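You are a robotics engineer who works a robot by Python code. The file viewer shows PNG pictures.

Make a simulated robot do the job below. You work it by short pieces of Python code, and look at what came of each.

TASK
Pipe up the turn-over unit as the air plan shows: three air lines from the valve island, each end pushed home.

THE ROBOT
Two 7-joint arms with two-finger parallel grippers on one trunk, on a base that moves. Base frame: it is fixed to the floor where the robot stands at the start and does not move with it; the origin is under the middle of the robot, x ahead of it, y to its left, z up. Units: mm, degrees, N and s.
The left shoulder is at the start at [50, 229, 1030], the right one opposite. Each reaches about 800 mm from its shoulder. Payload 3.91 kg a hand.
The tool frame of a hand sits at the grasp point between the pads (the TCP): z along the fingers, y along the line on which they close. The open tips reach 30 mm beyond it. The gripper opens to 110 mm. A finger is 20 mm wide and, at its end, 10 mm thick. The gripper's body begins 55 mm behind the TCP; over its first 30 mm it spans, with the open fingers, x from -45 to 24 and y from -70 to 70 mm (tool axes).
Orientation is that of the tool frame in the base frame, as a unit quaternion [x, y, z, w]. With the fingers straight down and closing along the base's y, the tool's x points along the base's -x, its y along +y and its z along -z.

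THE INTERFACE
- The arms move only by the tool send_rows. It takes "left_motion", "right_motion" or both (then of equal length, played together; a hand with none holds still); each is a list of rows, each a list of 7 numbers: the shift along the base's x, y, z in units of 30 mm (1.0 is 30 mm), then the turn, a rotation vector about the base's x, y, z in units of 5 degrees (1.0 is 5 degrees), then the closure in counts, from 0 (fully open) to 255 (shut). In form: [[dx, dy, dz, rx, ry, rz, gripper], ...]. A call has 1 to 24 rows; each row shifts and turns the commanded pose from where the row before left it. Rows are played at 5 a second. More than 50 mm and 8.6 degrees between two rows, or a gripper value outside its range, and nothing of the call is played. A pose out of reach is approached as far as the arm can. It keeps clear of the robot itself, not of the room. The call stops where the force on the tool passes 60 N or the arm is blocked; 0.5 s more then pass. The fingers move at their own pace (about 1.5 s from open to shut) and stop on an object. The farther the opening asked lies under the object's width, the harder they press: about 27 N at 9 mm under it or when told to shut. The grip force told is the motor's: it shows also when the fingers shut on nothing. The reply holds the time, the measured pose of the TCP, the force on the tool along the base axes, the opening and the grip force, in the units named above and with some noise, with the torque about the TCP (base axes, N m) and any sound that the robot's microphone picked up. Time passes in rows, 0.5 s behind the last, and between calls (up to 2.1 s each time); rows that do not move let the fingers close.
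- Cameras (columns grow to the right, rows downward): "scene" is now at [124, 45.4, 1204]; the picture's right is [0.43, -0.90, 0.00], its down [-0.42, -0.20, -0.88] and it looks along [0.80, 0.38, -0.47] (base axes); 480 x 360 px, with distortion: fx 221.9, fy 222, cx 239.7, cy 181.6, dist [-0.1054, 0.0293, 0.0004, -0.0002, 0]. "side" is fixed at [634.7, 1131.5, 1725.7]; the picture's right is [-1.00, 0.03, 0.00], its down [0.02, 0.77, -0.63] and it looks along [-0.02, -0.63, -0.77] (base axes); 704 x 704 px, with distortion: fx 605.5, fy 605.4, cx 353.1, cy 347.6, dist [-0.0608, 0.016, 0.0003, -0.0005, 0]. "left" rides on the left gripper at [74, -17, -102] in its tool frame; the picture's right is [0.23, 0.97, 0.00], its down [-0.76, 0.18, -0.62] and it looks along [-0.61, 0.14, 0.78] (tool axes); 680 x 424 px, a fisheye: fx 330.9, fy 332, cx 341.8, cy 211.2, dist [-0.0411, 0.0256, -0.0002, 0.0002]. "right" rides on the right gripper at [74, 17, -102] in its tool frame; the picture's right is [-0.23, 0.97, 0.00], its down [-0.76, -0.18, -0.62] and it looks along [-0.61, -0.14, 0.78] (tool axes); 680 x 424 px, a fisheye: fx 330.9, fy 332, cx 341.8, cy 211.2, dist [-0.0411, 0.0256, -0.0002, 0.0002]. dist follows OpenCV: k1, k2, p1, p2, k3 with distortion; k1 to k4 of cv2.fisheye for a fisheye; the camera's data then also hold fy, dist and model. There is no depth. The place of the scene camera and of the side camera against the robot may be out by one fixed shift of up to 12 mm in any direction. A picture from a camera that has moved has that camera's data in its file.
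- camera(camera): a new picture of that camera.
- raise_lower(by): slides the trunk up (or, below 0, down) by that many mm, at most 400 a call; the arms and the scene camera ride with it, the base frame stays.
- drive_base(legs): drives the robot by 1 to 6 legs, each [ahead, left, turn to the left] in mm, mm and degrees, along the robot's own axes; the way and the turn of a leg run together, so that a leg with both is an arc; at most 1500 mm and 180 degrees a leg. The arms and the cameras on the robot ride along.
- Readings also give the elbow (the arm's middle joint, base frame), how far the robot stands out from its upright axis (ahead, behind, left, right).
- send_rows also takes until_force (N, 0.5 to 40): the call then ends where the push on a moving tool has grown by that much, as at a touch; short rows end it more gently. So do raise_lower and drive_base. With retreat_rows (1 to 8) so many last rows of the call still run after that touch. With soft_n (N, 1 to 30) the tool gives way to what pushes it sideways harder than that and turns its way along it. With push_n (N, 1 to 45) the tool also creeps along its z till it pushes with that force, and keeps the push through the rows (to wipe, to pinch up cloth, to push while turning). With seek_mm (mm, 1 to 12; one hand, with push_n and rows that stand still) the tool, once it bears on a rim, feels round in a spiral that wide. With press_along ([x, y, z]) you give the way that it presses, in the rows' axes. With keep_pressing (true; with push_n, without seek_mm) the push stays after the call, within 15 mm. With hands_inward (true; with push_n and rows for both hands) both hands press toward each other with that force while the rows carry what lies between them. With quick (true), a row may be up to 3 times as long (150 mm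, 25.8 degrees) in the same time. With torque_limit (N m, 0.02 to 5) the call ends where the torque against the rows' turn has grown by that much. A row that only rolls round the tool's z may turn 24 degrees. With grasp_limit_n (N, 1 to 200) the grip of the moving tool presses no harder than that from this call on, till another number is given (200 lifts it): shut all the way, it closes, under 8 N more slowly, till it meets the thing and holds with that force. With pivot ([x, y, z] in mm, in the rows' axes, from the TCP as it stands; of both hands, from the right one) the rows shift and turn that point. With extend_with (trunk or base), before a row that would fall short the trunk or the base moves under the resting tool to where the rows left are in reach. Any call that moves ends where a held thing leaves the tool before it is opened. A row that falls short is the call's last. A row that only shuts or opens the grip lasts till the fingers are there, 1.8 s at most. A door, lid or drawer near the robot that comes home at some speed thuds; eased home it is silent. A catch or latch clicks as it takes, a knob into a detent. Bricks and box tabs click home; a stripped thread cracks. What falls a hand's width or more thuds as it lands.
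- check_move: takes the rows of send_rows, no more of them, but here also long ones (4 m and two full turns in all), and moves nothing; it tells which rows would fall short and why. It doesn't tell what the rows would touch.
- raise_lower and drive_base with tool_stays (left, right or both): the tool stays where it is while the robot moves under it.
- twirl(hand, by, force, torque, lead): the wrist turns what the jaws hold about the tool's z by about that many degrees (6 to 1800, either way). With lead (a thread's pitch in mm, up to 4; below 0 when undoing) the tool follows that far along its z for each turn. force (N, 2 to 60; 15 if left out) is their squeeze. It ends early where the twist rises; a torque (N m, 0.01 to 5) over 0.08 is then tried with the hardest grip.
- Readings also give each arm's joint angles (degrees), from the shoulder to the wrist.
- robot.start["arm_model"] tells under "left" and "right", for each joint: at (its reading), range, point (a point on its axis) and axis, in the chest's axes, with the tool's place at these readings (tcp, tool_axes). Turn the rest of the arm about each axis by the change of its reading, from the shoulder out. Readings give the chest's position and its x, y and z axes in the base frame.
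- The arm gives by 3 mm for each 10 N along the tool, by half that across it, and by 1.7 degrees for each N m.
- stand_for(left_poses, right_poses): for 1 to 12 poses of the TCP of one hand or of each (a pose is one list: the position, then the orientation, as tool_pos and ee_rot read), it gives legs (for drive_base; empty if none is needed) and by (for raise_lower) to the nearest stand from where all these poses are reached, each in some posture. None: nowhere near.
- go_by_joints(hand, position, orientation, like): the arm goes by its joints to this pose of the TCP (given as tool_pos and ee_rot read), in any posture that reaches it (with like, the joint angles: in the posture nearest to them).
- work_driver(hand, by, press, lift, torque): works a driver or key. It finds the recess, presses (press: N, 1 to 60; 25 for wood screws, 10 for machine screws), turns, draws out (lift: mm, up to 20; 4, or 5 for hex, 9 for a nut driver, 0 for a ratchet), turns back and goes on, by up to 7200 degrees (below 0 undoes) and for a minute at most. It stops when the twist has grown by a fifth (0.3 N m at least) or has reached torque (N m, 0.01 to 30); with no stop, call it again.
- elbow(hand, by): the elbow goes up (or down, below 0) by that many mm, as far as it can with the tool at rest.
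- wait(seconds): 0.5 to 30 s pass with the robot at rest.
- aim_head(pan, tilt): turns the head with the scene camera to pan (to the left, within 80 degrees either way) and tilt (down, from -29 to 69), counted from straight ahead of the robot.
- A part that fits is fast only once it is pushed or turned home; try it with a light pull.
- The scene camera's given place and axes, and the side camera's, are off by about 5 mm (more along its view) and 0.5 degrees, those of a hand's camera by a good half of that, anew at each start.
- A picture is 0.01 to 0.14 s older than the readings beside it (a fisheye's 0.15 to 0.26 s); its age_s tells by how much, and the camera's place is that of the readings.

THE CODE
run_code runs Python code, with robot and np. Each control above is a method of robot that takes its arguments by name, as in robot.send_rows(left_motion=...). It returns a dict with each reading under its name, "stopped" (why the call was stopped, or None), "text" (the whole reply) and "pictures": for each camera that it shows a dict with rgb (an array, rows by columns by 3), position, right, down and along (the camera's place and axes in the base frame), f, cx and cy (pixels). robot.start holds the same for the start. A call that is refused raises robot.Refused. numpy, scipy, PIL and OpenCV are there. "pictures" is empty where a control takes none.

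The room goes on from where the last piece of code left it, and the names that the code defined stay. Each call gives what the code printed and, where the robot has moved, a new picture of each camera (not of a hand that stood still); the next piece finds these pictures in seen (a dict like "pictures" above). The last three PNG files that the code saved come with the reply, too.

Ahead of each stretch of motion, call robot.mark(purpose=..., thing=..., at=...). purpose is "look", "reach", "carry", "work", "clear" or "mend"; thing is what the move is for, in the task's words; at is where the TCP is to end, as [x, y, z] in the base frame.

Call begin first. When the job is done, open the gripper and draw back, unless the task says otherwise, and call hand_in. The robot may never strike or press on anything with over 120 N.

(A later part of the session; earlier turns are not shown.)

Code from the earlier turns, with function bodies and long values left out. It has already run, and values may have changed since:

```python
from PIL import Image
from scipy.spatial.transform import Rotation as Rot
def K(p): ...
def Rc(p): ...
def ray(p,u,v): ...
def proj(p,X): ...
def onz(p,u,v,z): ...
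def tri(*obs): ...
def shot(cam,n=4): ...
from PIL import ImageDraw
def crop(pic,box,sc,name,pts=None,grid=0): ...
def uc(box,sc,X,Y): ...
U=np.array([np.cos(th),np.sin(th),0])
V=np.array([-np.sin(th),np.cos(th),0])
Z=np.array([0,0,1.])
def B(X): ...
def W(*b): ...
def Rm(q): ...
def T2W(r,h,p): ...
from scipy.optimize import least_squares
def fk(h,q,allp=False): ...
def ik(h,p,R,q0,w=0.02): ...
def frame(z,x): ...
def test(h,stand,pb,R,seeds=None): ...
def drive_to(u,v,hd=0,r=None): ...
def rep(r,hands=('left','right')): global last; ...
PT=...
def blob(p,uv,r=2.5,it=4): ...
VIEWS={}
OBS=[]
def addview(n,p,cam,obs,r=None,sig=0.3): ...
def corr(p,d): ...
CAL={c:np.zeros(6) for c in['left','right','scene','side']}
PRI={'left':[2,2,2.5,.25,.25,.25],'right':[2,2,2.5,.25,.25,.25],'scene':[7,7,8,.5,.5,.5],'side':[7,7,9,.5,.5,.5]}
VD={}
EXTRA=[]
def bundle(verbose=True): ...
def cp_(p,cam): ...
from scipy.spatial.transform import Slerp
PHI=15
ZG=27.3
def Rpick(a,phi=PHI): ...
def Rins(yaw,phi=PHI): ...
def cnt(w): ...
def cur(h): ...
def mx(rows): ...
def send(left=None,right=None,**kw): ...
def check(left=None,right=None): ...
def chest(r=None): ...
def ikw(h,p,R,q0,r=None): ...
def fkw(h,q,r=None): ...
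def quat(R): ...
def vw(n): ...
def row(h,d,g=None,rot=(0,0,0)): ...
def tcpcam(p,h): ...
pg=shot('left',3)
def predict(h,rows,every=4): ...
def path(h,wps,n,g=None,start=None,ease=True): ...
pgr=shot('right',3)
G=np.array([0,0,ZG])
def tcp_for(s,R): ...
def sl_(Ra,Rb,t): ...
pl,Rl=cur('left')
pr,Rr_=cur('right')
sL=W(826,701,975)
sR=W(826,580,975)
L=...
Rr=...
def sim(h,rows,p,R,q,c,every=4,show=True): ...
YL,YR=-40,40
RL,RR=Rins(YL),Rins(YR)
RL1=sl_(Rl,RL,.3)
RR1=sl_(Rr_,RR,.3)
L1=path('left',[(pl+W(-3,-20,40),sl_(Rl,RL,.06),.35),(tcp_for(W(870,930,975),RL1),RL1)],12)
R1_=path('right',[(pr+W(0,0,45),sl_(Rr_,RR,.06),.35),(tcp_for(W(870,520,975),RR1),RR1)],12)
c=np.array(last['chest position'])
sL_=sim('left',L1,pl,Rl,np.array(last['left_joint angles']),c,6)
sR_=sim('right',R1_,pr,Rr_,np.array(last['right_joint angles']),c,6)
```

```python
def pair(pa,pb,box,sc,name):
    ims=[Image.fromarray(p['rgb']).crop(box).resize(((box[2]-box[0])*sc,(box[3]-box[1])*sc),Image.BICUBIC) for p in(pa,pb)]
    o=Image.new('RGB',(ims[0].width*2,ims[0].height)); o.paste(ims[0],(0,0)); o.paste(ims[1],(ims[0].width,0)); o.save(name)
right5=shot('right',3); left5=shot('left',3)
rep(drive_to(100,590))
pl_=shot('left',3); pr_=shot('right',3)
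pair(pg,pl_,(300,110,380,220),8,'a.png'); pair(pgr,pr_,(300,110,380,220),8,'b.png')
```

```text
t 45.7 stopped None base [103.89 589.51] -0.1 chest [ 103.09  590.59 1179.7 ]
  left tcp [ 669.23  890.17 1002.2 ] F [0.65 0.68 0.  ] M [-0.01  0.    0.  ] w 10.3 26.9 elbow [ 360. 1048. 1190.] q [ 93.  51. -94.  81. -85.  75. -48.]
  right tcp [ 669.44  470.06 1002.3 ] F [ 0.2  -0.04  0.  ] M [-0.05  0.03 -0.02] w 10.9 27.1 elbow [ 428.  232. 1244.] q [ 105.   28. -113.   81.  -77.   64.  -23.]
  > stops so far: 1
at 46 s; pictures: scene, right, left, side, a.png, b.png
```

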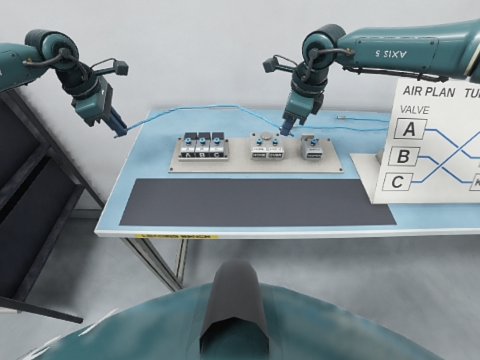

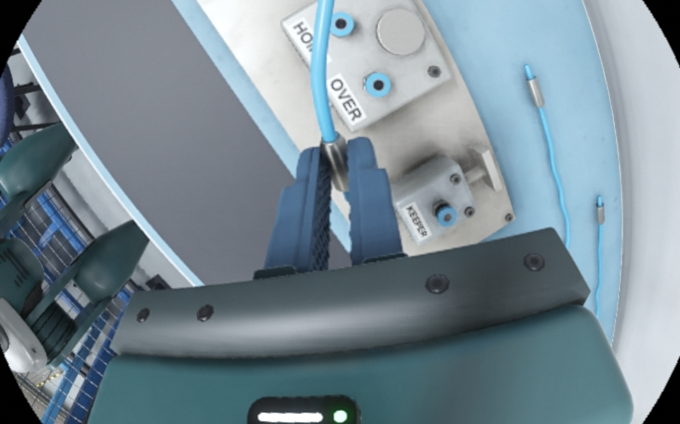

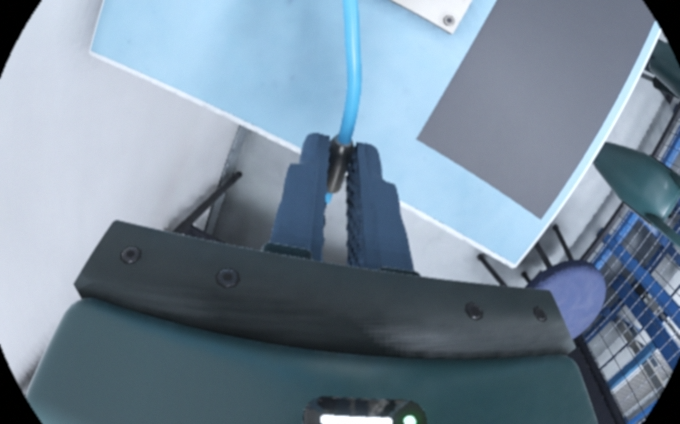

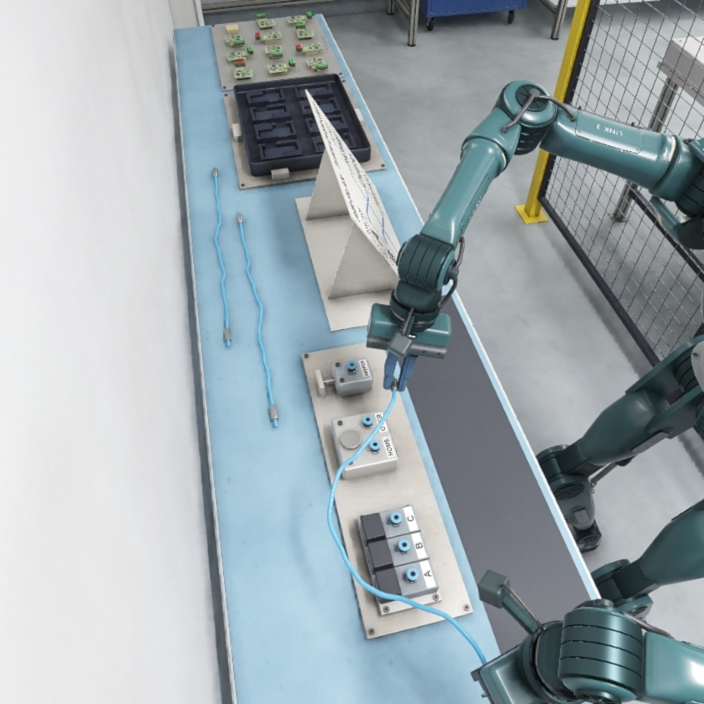

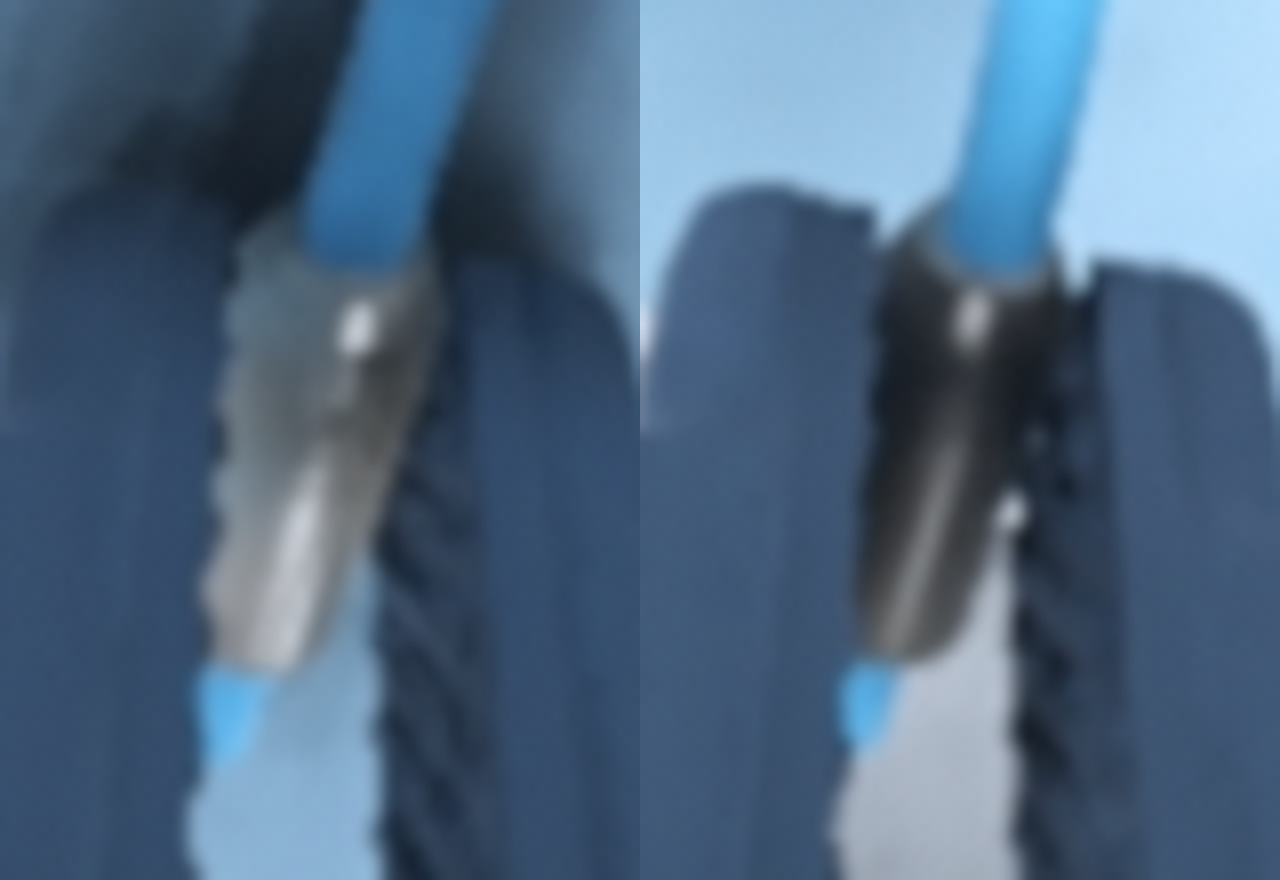

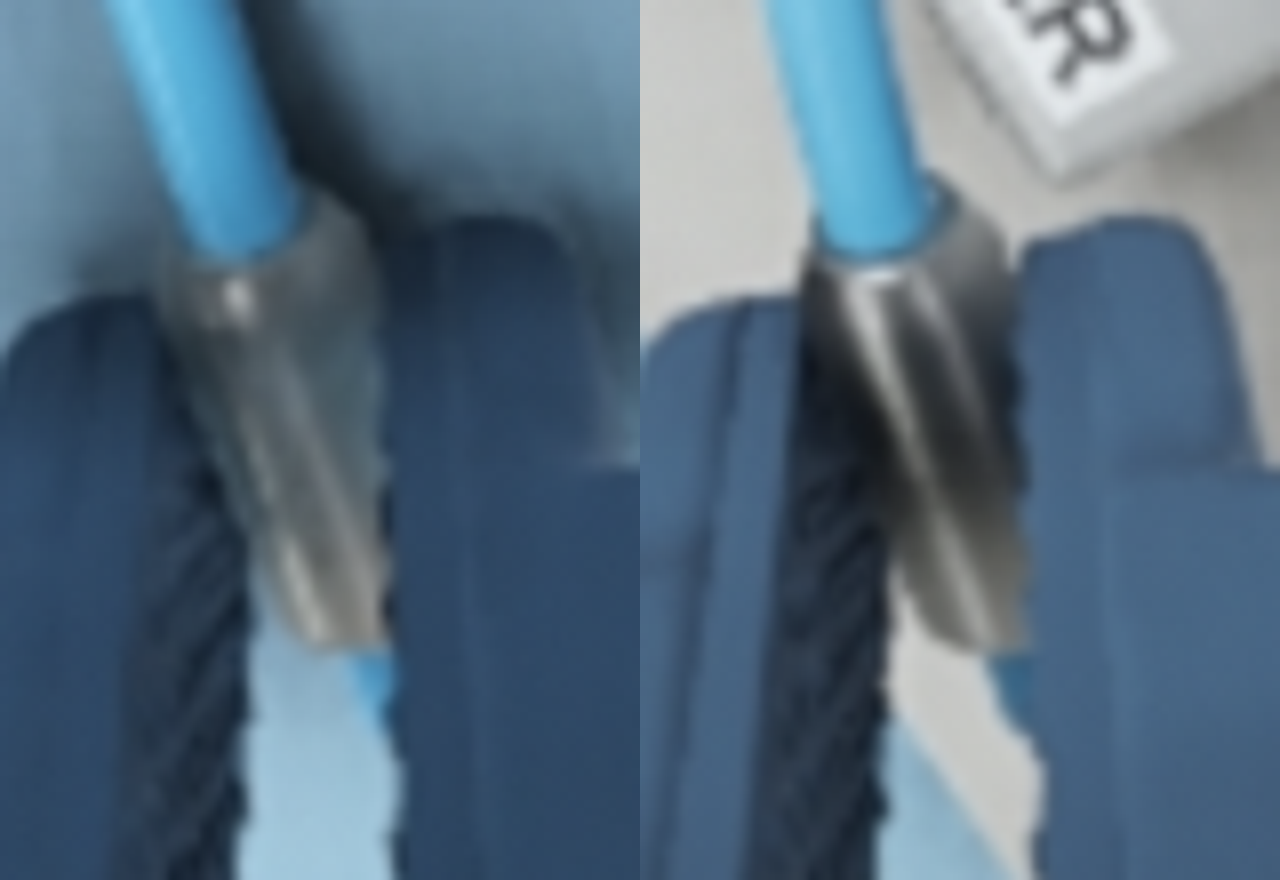

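```python
def hvec(yaw): return U*np.cos(np.radians(yaw))+V*np.sin(np.radians(yaw))
stL=tcpcam(pl_,'left'); stR=tcpcam(pr_,'right')
tL=tcp_for(PT['C']+Z*46-hvec(YL)*0,RL); tR=tcp_for(PT['H']+Z*46-hvec(YR)*0,RR)
L2=path('left',[(tL+Z*22+W(-12,45,0),sl_(stL[1],RL,.8),.7),(tL,RL)],20,start=stL)
R2=path('right',[(tR+Z*22+W(-12,-18,0),sl_(stR[1],RR,.8),.7),(tR,RR)],20,start=stR)
print(mx(L2),mx(R2)); predict('left',L2,5); predict('right',R2,5)
ck=robot.check_move(left_motion=L2,right_motion=R2)['text']; print(ck)
if 'every row' in ck:
    r=send(L2,R2)
```

```text
(np.float64(15.6), np.float64(5.0)) (np.float64(5.2), np.float64(4.9))
left 5 tcp [ 671.  828. 1000.] elbow [ 356. 1055. 1176.] wrist [ 610.  894. 1168.] [ 89.  53. -91.  89. -85.  61. -35.] 0.0
left 10 tcp [677. 753. 992.] elbow [ 354. 1055. 1148.] wrist [ 578.  857. 1117.] [ 81.  53. -89.  98. -95.  35. -13.] 0.0
left 15 tcp [685. 696. 980.] elbow [ 353. 1034. 1078.] wrist [ 557.  814. 1054.] [  62.   47.  -75.  100. -131.   22.   20.] 0.0
left 20 tcp [694. 667. 963.] elbow [ 344. 1000. 1014.] wrist [ 554.  785. 1012.] [  47.   39.  -62.   97. -149.   19.   28.] 0.0
right 5 tcp [ 672.  476. 1001.] elbow [ 411.  197. 1234.] wrist [ 611.  412. 1169.] [ 104.   35. -112.   90.  -82.   49.  -14.] 0.0
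right 10 tcp [678. 487. 993.] elbow [ 392.  164. 1202.] wrist [ 579.  385. 1118.] [  97.   43. -111.   98. -101.   26.    8.] 0.0
right 15 tcp [687. 502. 981.] elbow [ 371.  154. 1103.] wrist [ 558.  384. 1056.] [  70.   46.  -86.  100. -142.   19.   37.] 0.0
right 20 tcp [696. 514. 964.] elbow [ 355.  174. 1037.] wrist [ 556.  396. 1014.] [  53.   41.  -70.   96. -159.   17.   43.] 0.0
every row is in reach
t 50.7 stopped None base [103.36 589.41] -0.1 chest [ 102.88  590.53 1179.3 ]
  left tcp [693.96 667.73 962.3 ] F [-0.53  0.41  0.2 ] M [-0.02  0.02  0.01] w 10.3 26.8 elbow [ 346.  999. 1013.] q [  46.   39.  -61.   97. -150.   19.   28.]
  right tcp [696.98 514.89 963.1 ] F [-0.37  0.18  0.1 ] M [0.04 0.01 0.01] w 10.9 27.0 elbow [ 352.  174. 1030.] q [  52.   40.  -68.   96. -156.   17.   39.]
  > left joints allow a turn about the tool's z of: [220.0, -210.0]
  > right joints allow a turn about the tool's z of: [210.0, -220.0]
  > stops so far: 1
at 51 s; pictures: scene, right, left, side
```

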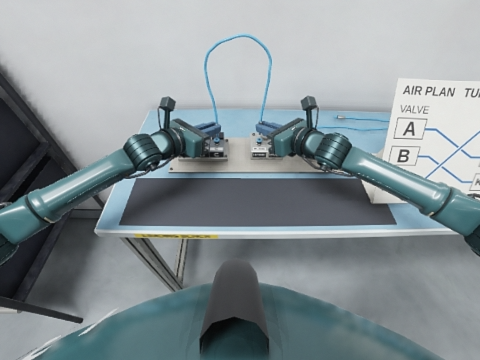

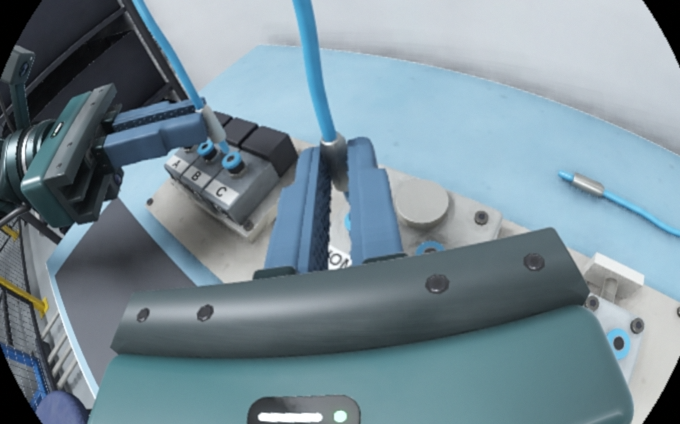

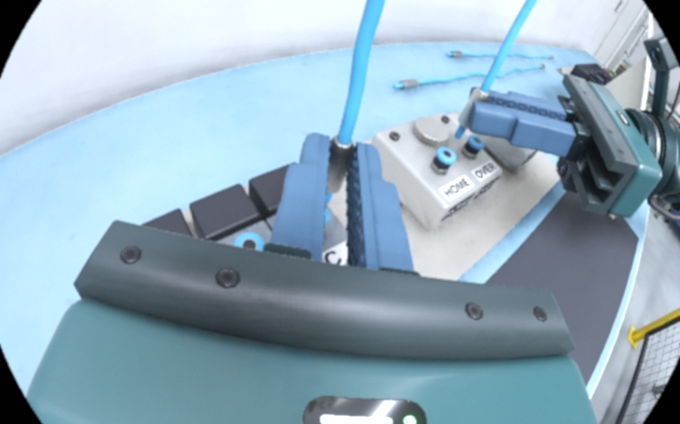

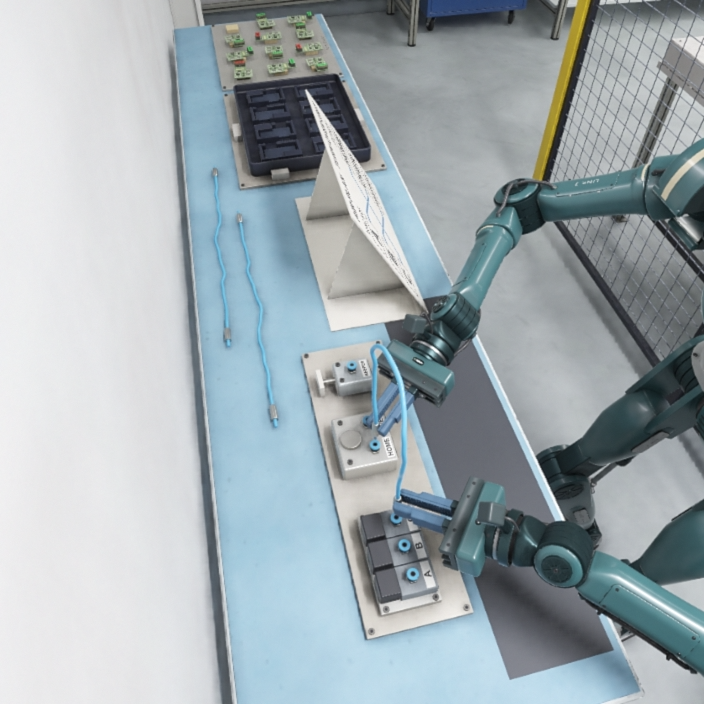

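```python
def snap(n=5):
    global Lp,Rp,Sp,Lc,Rcm,Sc
    Lp=shot('left',n);Rp=shot('right',n);Sp=shot('side',n)
    Lc=cp_(Lp,'left');Rcm=cp_(Rp,'right');Sc=cp_(Sp,'side')
snap()
def axis_pts(h,p,ss=(-15,0,15,29)):
    t,R=tcpcam(p,h); a=R@np.array([-np.cos(np.radians(PHI)),0,np.sin(np.radians(PHI))]); return [t+R@G+a*s for s in ss]
aL=axis_pts('left',Lp); aR=axis_pts('right',Rp)
print(B(aL),B(aR))
allp=list(PT.values())
crop(Rp,(185,90,265,185),11,'a.png',grid=5,pts=proj(Rcm,aL+allp))
crop(Lp,(420,80,505,180),11,'b.png',grid=5,pts=proj(Lc,aR+allp))
crop(Sp,(355,405,425,535),9,'c.png',grid=5,pts=proj(Sc,aR+aL+allp))
```

```text
[[715.05 651.25 968.56]
 [715.08 651.32 953.56]
 [715.12 651.38 938.56]
 [715.15 651.45 924.56]] [[717.91 530.77 970.  ]
 [717.86 530.76 955.  ]
 [717.81 530.76 940.01]
 [717.76 530.76 926.01]]
at 51 s; pictures: a.png, b.png, c.png
```

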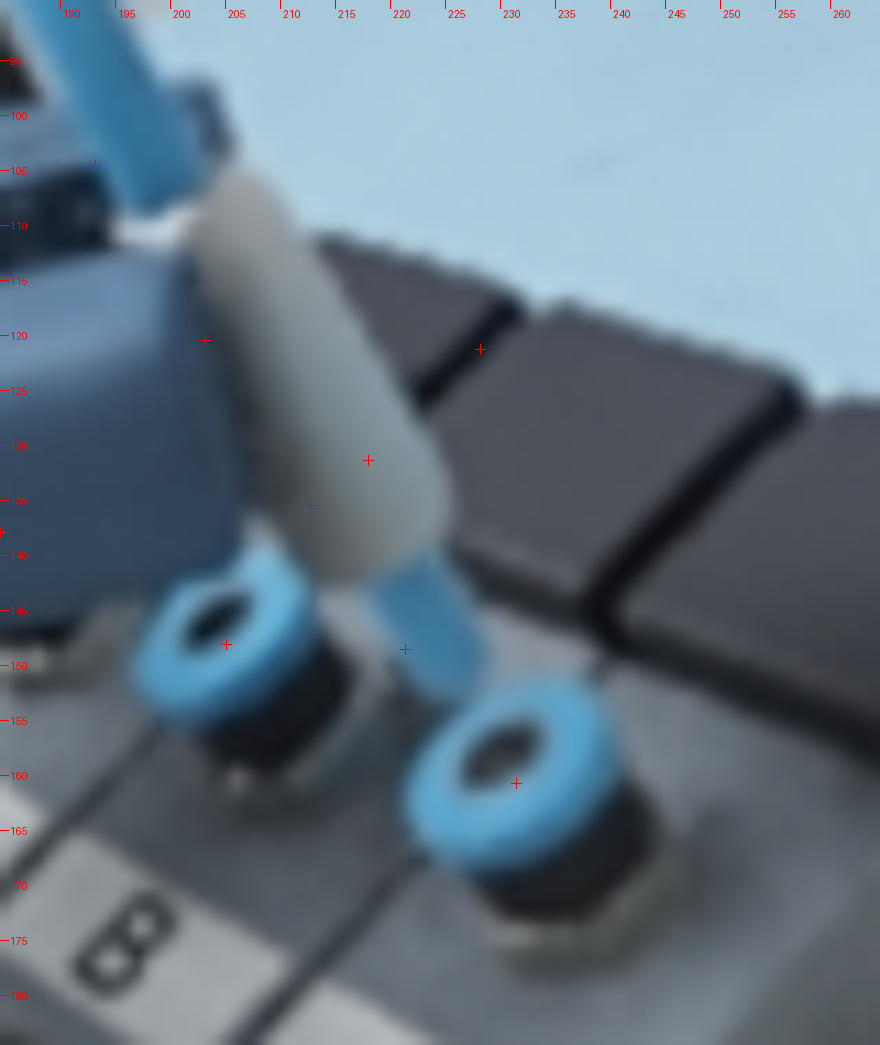

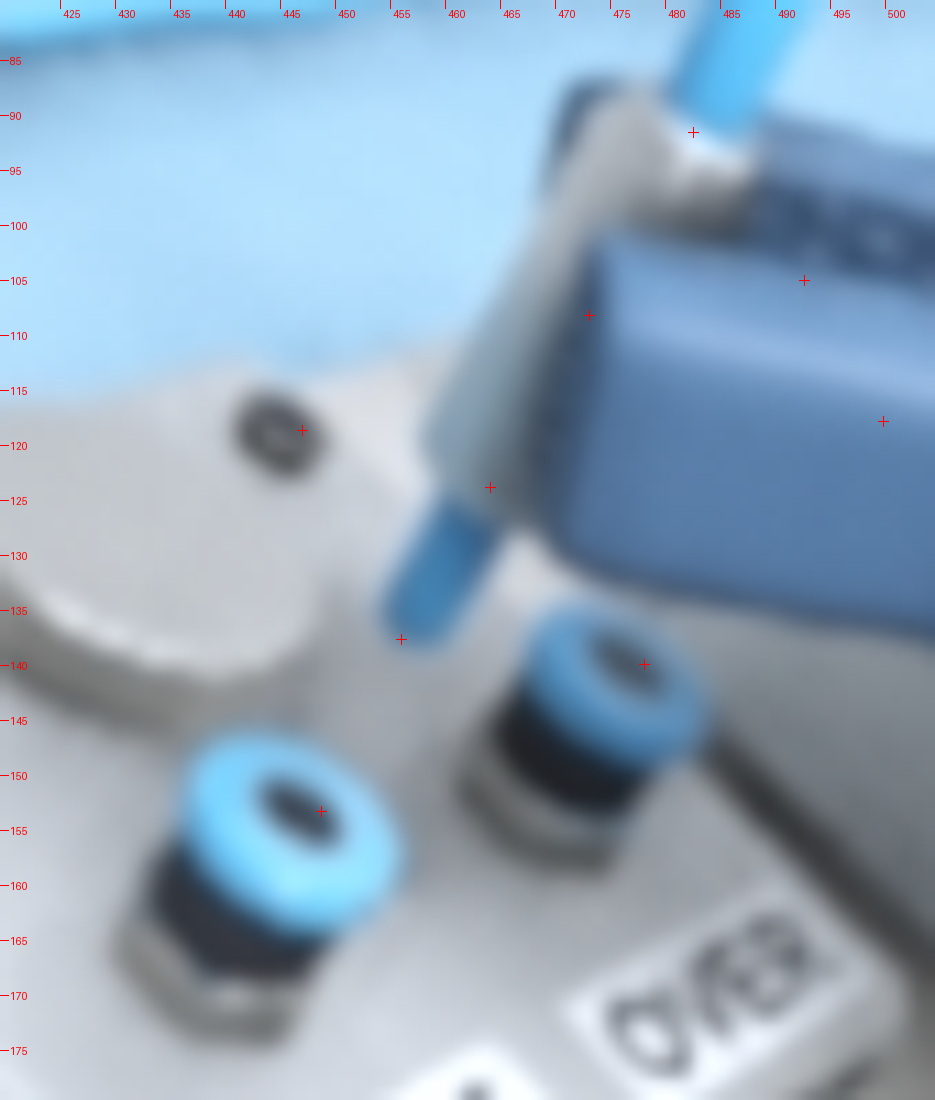

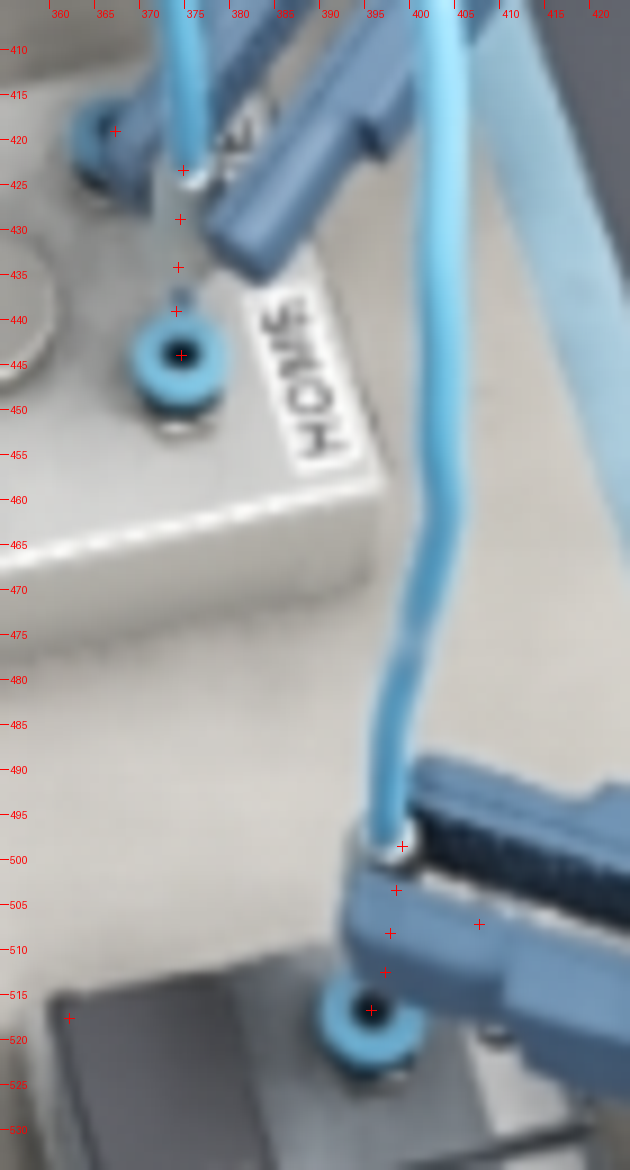

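```python
b=(185,90)
addview('r5',Rp,'right',{'C':uc(b,11,501,756),'B':uc(b,11,217,622),'K':blob(Rp,(619,343),5),'t2':blob(Rp,(481,218),4)},None,0.3)
b=(420,80)
addview('l5',Lp,'left',{'H':uc(b,11,299,813),'O':uc(b,11,628,664),'t2':uc(b,11,279,436),'t1':blob(Lp,(394,135),4)},None,0.3)
OBS[:]=[o for o in OBS if not(o[1]=='m1' and o[0]=='l2')]
bundle()
def circ(c,a,r,n=24):
    e1=np.cross(a,[1,0,0.1]);e1/=np.linalg.norm(e1);e2=np.cross(a,e1);t=np.linspace(0,2*np.pi,n)
    return c+r*(np.outer(np.cos(t),e1)+np.outer(np.sin(t),e2))
def overlay(pic,cam,box,sc,models,ports=()):
    im=Image.fromarray(pic['rgb']).crop(box); im=im.resize((im.width*sc,im.height*sc),Image.BICUBIC); d=ImageDraw.Draw(im)
    def pl(P,col):
        q=(proj(cam,P)-np.array(box[:2])+.5)*sc; d.line([tuple(x) for x in q],fill=col)
    for tip,a in models:
        a=np.array(a)/np.linalg.norm(a)
        for s0,s1,r in((0,STUB,3),(STUB,STUB+27,6),(STUB+30,STUB+50,3)):
            c0,c1=tip-a*s0,tip-a*s1
            n=np.cross(a,c0-cam['position']);n/=np.linalg.norm(n)
            pl(circ(c0,a,r),(255,0,0))
            for sg in(1,-1): pl(np.array([c0+sg*r*n,c1+sg*r*n]),(255,0,0))
    for k in ports: pl(circ(PT[k],Z,3.2),(255,255,0)); pl(circ(PT[k],Z,8.3),(255,255,0))
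    return im
def hcat(ims,name):
    o=Image.new('RGB',(sum(i.width for i in ims),max(i.height for i in ims)));x=0
    for i in ims: o.paste(i,(x,0));x+=i.width
    o.save(name)
STUB=14
r5=vw('r5');l5=vw('l5');sd=vw('sd')
def around(cam,X,w,h):
    u,v=proj(cam,X); return (int(u-w/2),int(v-h/2),int(u-w/2)+w,int(v-h/2)+h)
def show(tip,a,own,oth,port,name):
    m=[(tip,a)]; c=tip-np.array(a)*16
    hcat([overlay(own[0],own[1],around(own[1],c,50,110),9,m,[port]),overlay(oth[0],oth[1],around(oth[1],c,66,90),11,m,[port]),overlay(Sp,sd,around(sd,c,26,50),16,m,[port])],name)
tipL=aL[3]+hvec(YL)*3; tipR=aR[3].copy()
show(tipL,-Z,(Lp,l5),(Rp,r5),'C','a.png'); show(tipR,-Z,(Rp,r5),(Lp,l5),'H','b.png')
```

```text
A [715.92 733.68 910.03] [0.57 0.42 0.51]
B [715.94 692.54 910.02] [0.55 0.41 0.51]
C [716.14 651.42 910.01] [0.54 0.4  0.51]
H [716.31 530.65 910.88] [0.58 0.42 0.55]
K [716.56 372.6  910.46] [0.68 0.59 0.85]
O [716.46 484.51 910.88] [0.58 0.47 0.55]
k1 [737.62 390.08 896.85] [0.69 0.77 1.04]
k2 [737.81 355.84 896.1 ] [0.69 0.82 1.18]
m1 [832.96 641.   856.36] [0.65 0.64 0.55]
s1 [649.94 296.04 860.04] [0.73 0.68 0.68]
s2 [783.93 295.93 860.03] [0.74 0.69 0.68]
s3 [648.59 779.41 860.04] [0.66 0.51 0.68]
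s4 [782.71 779.66 860.03] [0.64 0.47 0.68]
t1 [758.28 543.8  896.32] [0.57 0.41 0.52]
t2 [758.61 471.73 896.33] [0.58 0.45 0.52]
v1 [688.35 625.38 872.04] [0.64 0.43 0.63]
v2 [758.16 625.88 872.09] [0.59 0.45 0.64]
v3 [687.82 759.39 872.  ] [0.64 0.65 1.66]
v4 [757.74 759.47 871.88] [0.63 0.6  1.62]
left [ 3.24  2.22  0.18  0.05 -0.08 -0.09]
right [ 0.77 -0.86 -1.69 -0.36  0.01  0.16]
scene [ 2.63 -0.69  3.87 -0.07  0.28 -0.25]
side [-6.45  5.93  4.84  0.02 -0.01  0.11]
r1 rms 0.15 max 0.57 [-0.04  0.11  0.18 -0.05  0.01  0.01]
l1 rms 0.1 max 0.2 [ 0.03 -0.06 -0.07  0.01  0.   -0.02]
c1 rms 0.13 max 0.34 [-0.01 -0.2   0.03  0.06  0.01  0.01]
sd rms 0.17 max 0.71 [-0.  0.  0.  0. -0.  0.]
l0 rms 0.18 max 0.3 [-0.33 -0.09  0.01  0.02 -0.11 -0.03]
c0 rms 0.19 max 0.36 [ 0.02  0.19 -0.02 -0.06  0.   -0.02]
l2 rms 0.2 max 0.43 [-0.22 -0.15  0.46 -0.   -0.04 -0.03]
r2 rms 0.13 max 0.22 [-0.66 -0.08 -0.07  0.03 -0.07 -0.05]
l3 rms 0.24 max 0.43 [-0.02  1.39 -0.33 -0.1   0.04  0.05]
r3 rms 0.31 max 0.63 [ 0.47 -0.94 -0.46  0.05  0.03  0.02]
r5 rms 0.16 max 0.31 [ 0.22  0.76  0.25 -0.07  0.03  0.04]
l5 rms 0.32 max 0.77 [ 0.92 -0.43 -0.03  0.07  0.09  0.02]
at 51 s; pictures: a.png, b.png
```

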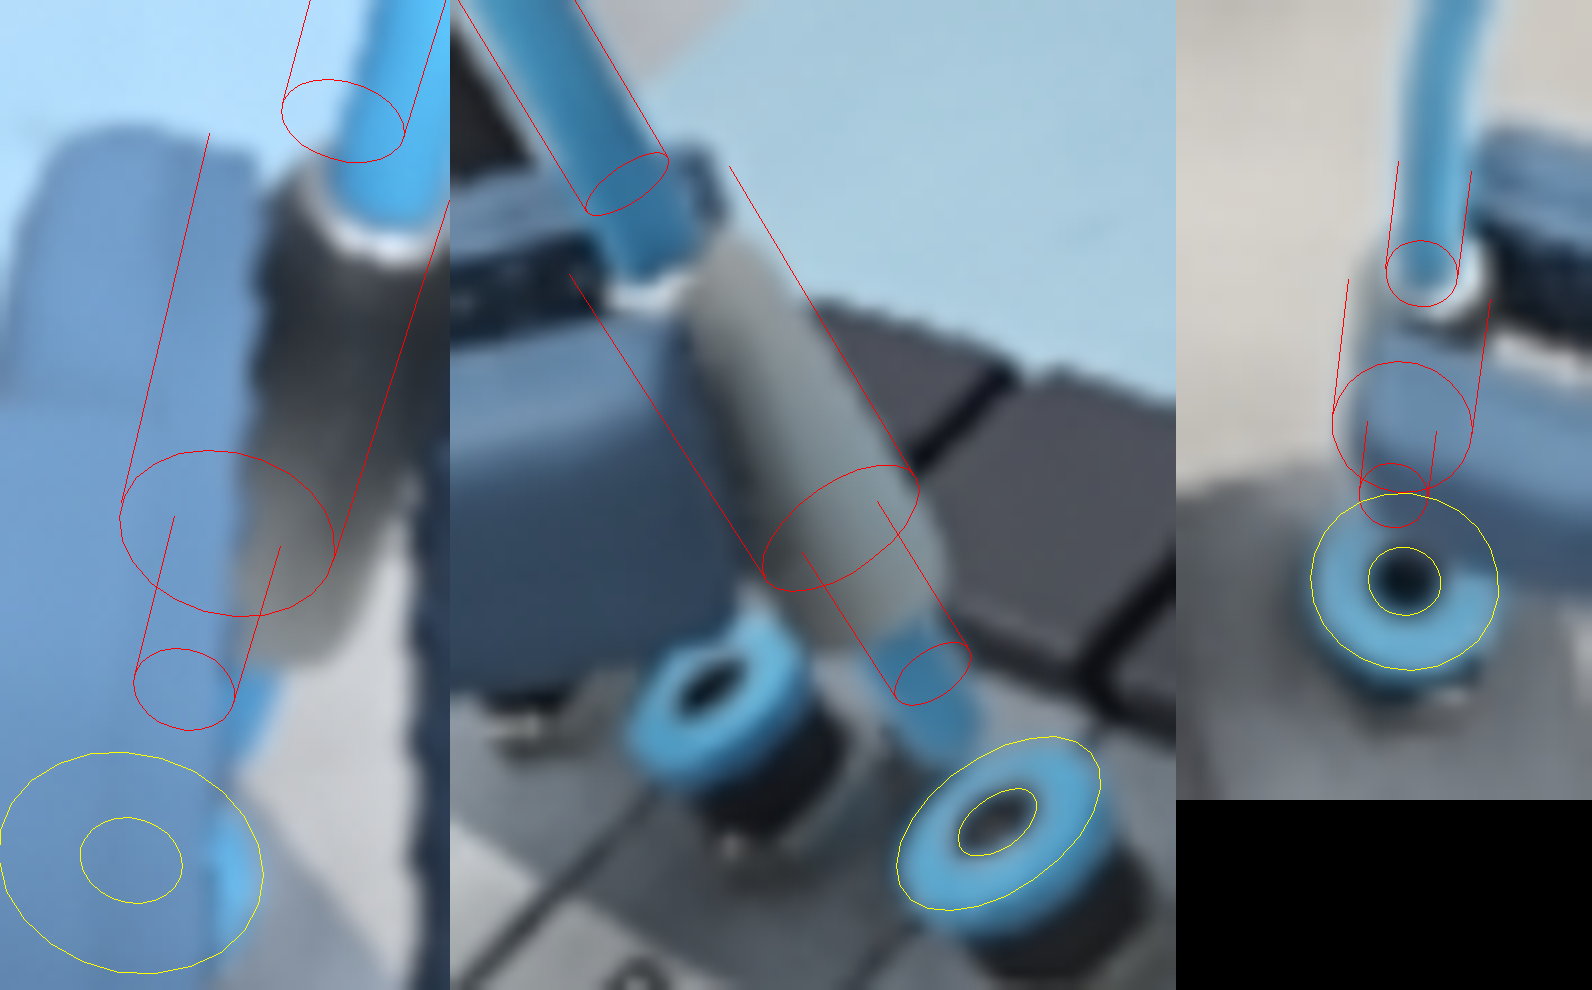

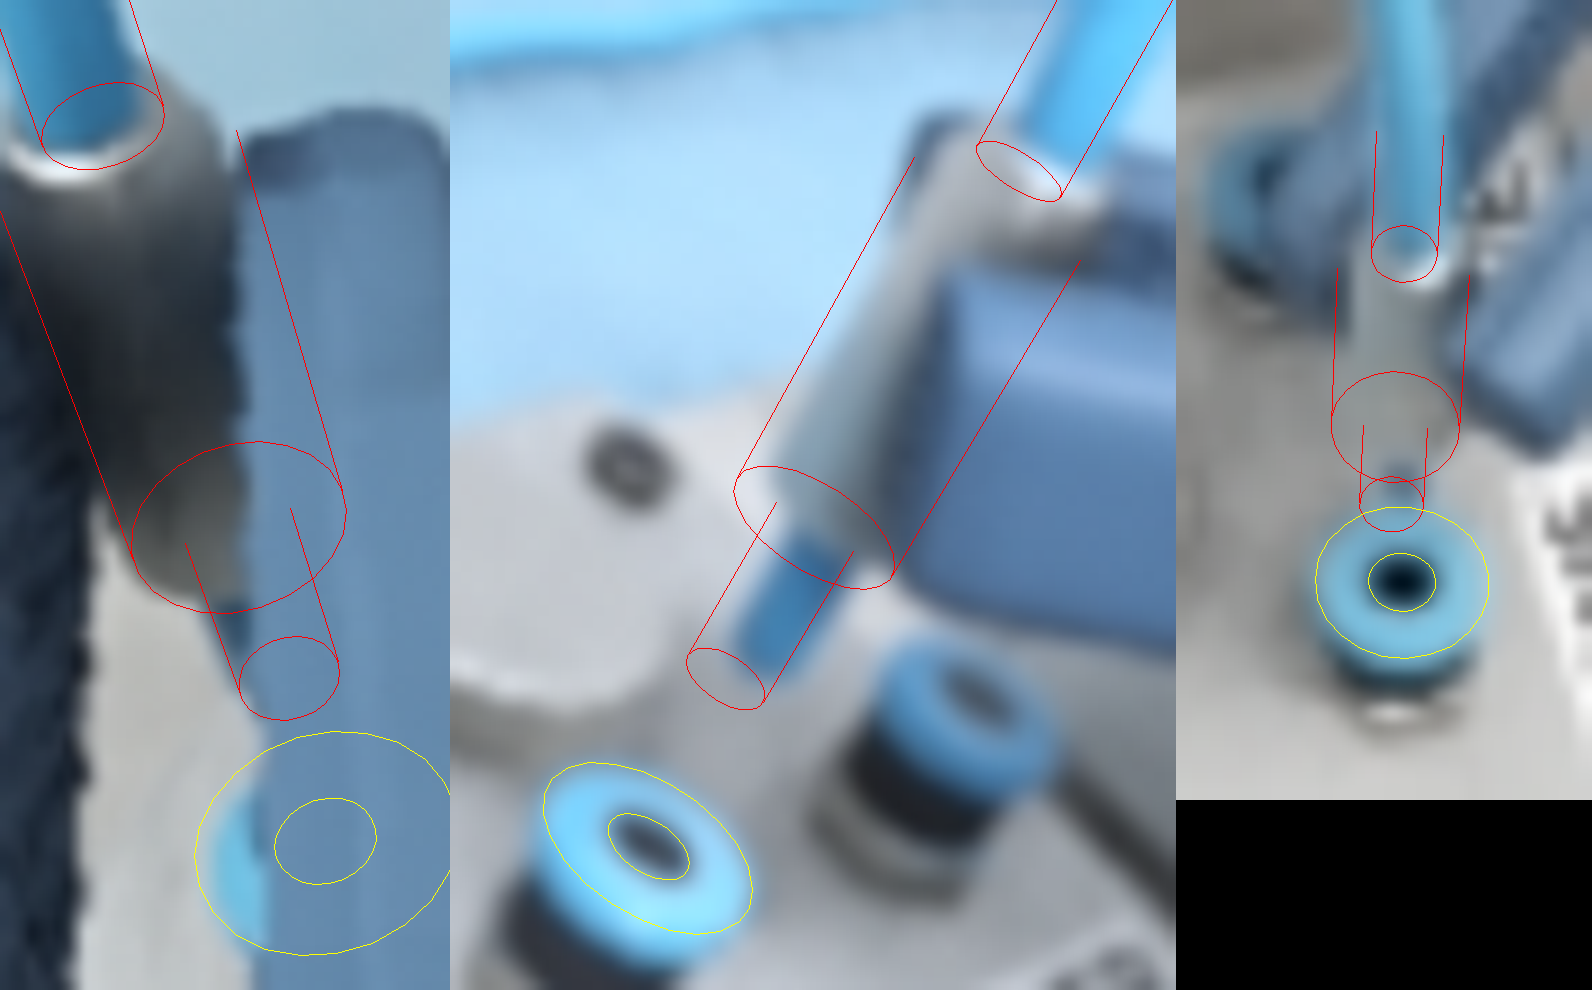

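```python
def panel(tip,a,own,oth):
    c=tip-np.array(a)*16; b1,b2,b3=around(own,c,50,110),around(oth,c,66,90),around(sd,c,26,50)
    return (lambda X,Y: np.array(uc(b1,9,X,Y))),(lambda X,Y: np.array(uc(b2,11,X-450,Y))),(lambda X,Y: np.array(uc(b3,16,X-1176,Y)))
f1,f2,f3=panel(tipL,-Z,l5,r5)
OBS+= [('l5','L1t',f1(223,725),.6),('l5','L1r',f1(390,191),.4),('l5','C',f1(123,868),.6),('r5','L1t',f2(945,735),.4),('r5','L1r',f2(655,248),.4),('sd','L1r',f3(1430,262),.5)]
f1,f2,f3=panel(tipR,-Z,r5,l5)
OBS+= [('r5','R1t',f1(287,670),1.2),('r5','R1r',f1(78,110),.4),('r5','H',f1(345,848),.6),('l5','R1t',f2(762,655),.4),('l5','R1r',f2(1058,145),.4),('sd','R1r',f3(1410,232),.5),('sd','R1t',f3(1402,490),.7)]
OBS+= [('l5','B',np.array(blob(Lp,(249,246),5)),1.0)]
def bundle(verbose=True,only=None):
    ks=sorted({o[1] for o in OBS}); vs=list(VIEWS); cs=list(CAL)
    for k in ks:
        if k not in PT: PT[k]=tri(*[(corr(VIEWS[o[0]][0],CAL[VIEWS[o[0]][1]]),*o[2]) for o in OBS if o[1]==k])[0]
    x0=np.r_[np.concatenate([PT[k] for k in ks]),np.concatenate([CAL[c] for c in cs]),np.concatenate([VD.get(v,np.zeros(6)) for v in vs])]
    nk=len(ks)*3
    OB={v:[o for o in OBS if o[0]==v] for v in vs}
    def un(x): return dict(zip(ks,x[:nk].reshape(-1,3))),dict(zip(cs,x[nk:nk+24].reshape(-1,6))),dict(zip(vs,x[nk+24:].reshape(-1,6)))
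    def f(x,ret=False):
        P,C,D=un(x); res=[];info={}
        for v in vs:
            p,c=VIEWS[v]; ob=OB[v]; q=corr(p,C[c]+D[v])
            e=np.atleast_2d(proj(q,[P[o[1]] for o in ob]))-np.array([o[2] for o in ob]); info[v]=e
            res.append((e/np.array([o[3] for o in ob])[:,None]).ravel())
            res.append(D[v]/(np.array([.9,.9,.9,.12,.12,.12])*(0.01 if c=='side' else 1)))
        for c in cs: res.append(C[c]/PRI[c])
        for g in EXTRA: res.append(np.atleast_1d(g(P,C)))
        return info if ret else np.concatenate(res)
    s=least_squares(f,x0,loss='soft_l1',f_scale=2,x_scale='jac',max_nfev=30)
    P,C,D=un(s.x); PT.update(P);CAL.update(C);VD.update(D)
    if verbose:
        for i,k in enumerate(ks):
            if only is None or k in only: print(k,B(P[k]))
        for c in cs: print(c,C[c])
        for v,e in list(f(s.x,True).items())[-4:]: print(v,D[v],{o[1]:x.round(1).tolist() for o,x in zip(OB[v],e)})
bundle(only=['A','B','C','H','O','K','L1t','L1r','R1t','R1r'])
for t,r_,k in(('L1t','L1r','C'),('R1t','R1r','H')):
    print(k,'tip-port',B(PT[t]-PT[k]),'axis',B(PT[t]-PT[r_]))
```

```text
A [716.29 733.7  909.72]
B [716.36 692.53 909.73]
C [716.5  651.58 909.71]
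H [716.7  530.47 910.18]
K [716.79 372.72 909.99]
L1r [715.97 646.84 964.58]
L1t [715.64 647.27 921.68]
O [716.79 484.48 910.2 ]
R1r [716.61 530.64 972.42]
R1t [717.02 530.04 928.48]
left [ 2.93  1.57  0.66 -0.04 -0.07 -0.07]
right [ 0.43 -1.36 -1.26 -0.38  0.08  0.2 ]
scene [ 2.59  0.19  4.46 -0.02  0.27 -0.21]
side [-5.51  5.08  5.26 -0.05 -0.08  0.19]
l3 [-0.21  1.54 -0.69 -0.13  0.06  0.05] {'C': [0.3, 0.2], 'v2': [-0.1, -0.0], 'v1': [0.0, 0.2], 't1': [-0.2, -0.1], 'm1': [0.0, -0.2]}
r3 [ 0.77 -1.19 -0.57  0.04  0.04  0.  ] {'H': [0.2, 0.5], 'O': [-0.1, 0.3], 't1': [-0.0, -0.5], 't2': [0.0, -0.6], 's2': [-0.0, 0.2]}
r5 [ 0.21  0.83  0.32 -0.11  0.05  0.07] {'C': [0.2, 0.0], 'B': [-0.0, -0.1], 'K': [0.1, -0.1], 't2': [-0.0, 0.4], 'L1t': [0.2, -0.4], 'L1r': [-0.1, 0.6], 'R1t': [-0.2, -0.0], 'R1r': [0.1, -0.2], 'H': [-1.1, -0.1]}
l5 [ 1.24 -0.32  0.32  0.06  0.04  0.04] {'H': [-0.2, 0.1], 'O': [-0.3, 0.2], 't2': [0.0, -0.4], 't1': [0.6, -0.2], 'L1t': [0.3, 0.7], 'L1r': [-0.1, -0.3], 'C': [0.4, -0.5], 'R1t': [-0.1, 0.0], 'R1r': [0.0, 0.3], 'B': [-0.4, 1.0]}
C tip-port [-0.86 -4.31 11.97] axis [ -0.33   0.43 -42.9 ]
H tip-port [ 0.31 -0.42 18.3 ] axis [  0.41  -0.59 -43.94]
at 51 s; pictures: none, as the robot has not moved
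```

```python
dL=PT['C']+Z*3-PT['L1t']; dR=PT['H']+Z*3-PT['R1t']
tL0=tcpcam(Lp,'left')[0]; tR0=tcpcam(Rp,'right')[0]
def lin(h,d,n,g=None): return [row(h,np.array(d)/n,g)]*n
send(lin('left',dL,4),lin('right',dR,4))
snap()
print('moved',B(tcpcam(Lp,'left')[0]-tL0),B(dL),B(tcpcam(Rp,'right')[0]-tR0),B(dR))
lc=corr(Lp,CAL['left']+VD['l5']); rc=corr(Rp,CAL['right']+VD['r5']); sd=vw('sd')
show(PT['C']+Z*3,-Z,(Lp,lc),(Rp,rc),'C','a.png'); show(PT['H']+Z*3,-Z,(Rp,rc),(Lp,lc),'H','b.png')
```

```text
t 52.2 stopped None base [103.36 589.41] -0.1 chest [ 102.88  590.53 1179.5 ]
  left tcp [693.6  669.95 953.9 ] F [0.45 1.23 0.2 ] M [-0.04  0.06  0.02] w 10.3 27.1 elbow [ 337.  998. 1006.] q [  45.   39.  -60.   96. -149.   18.   27.]
  right tcp [697.32 516.55 948.4 ] F [-0.24 -0.16 -0.7 ] M [0.   0.02 0.  ] w 10.9 27.1 elbow [ 343.  184. 1010.] q [  47.   38.  -63.   94. -152.   17.   30.]
  > left joints allow a turn about the tool's z of: [220.0, -200.0]
  > right joints allow a turn about the tool's z of: [210.0, -220.0]
  > stops so far: 1
moved [-0.27  4.18 -8.35] [ 0.86  4.31 -8.97] [ -0.64  -0.13 -13.8 ] [ -0.31   0.42 -15.3 ]
at 52 s; pictures: scene, right, left, side, a.png, b.png
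```

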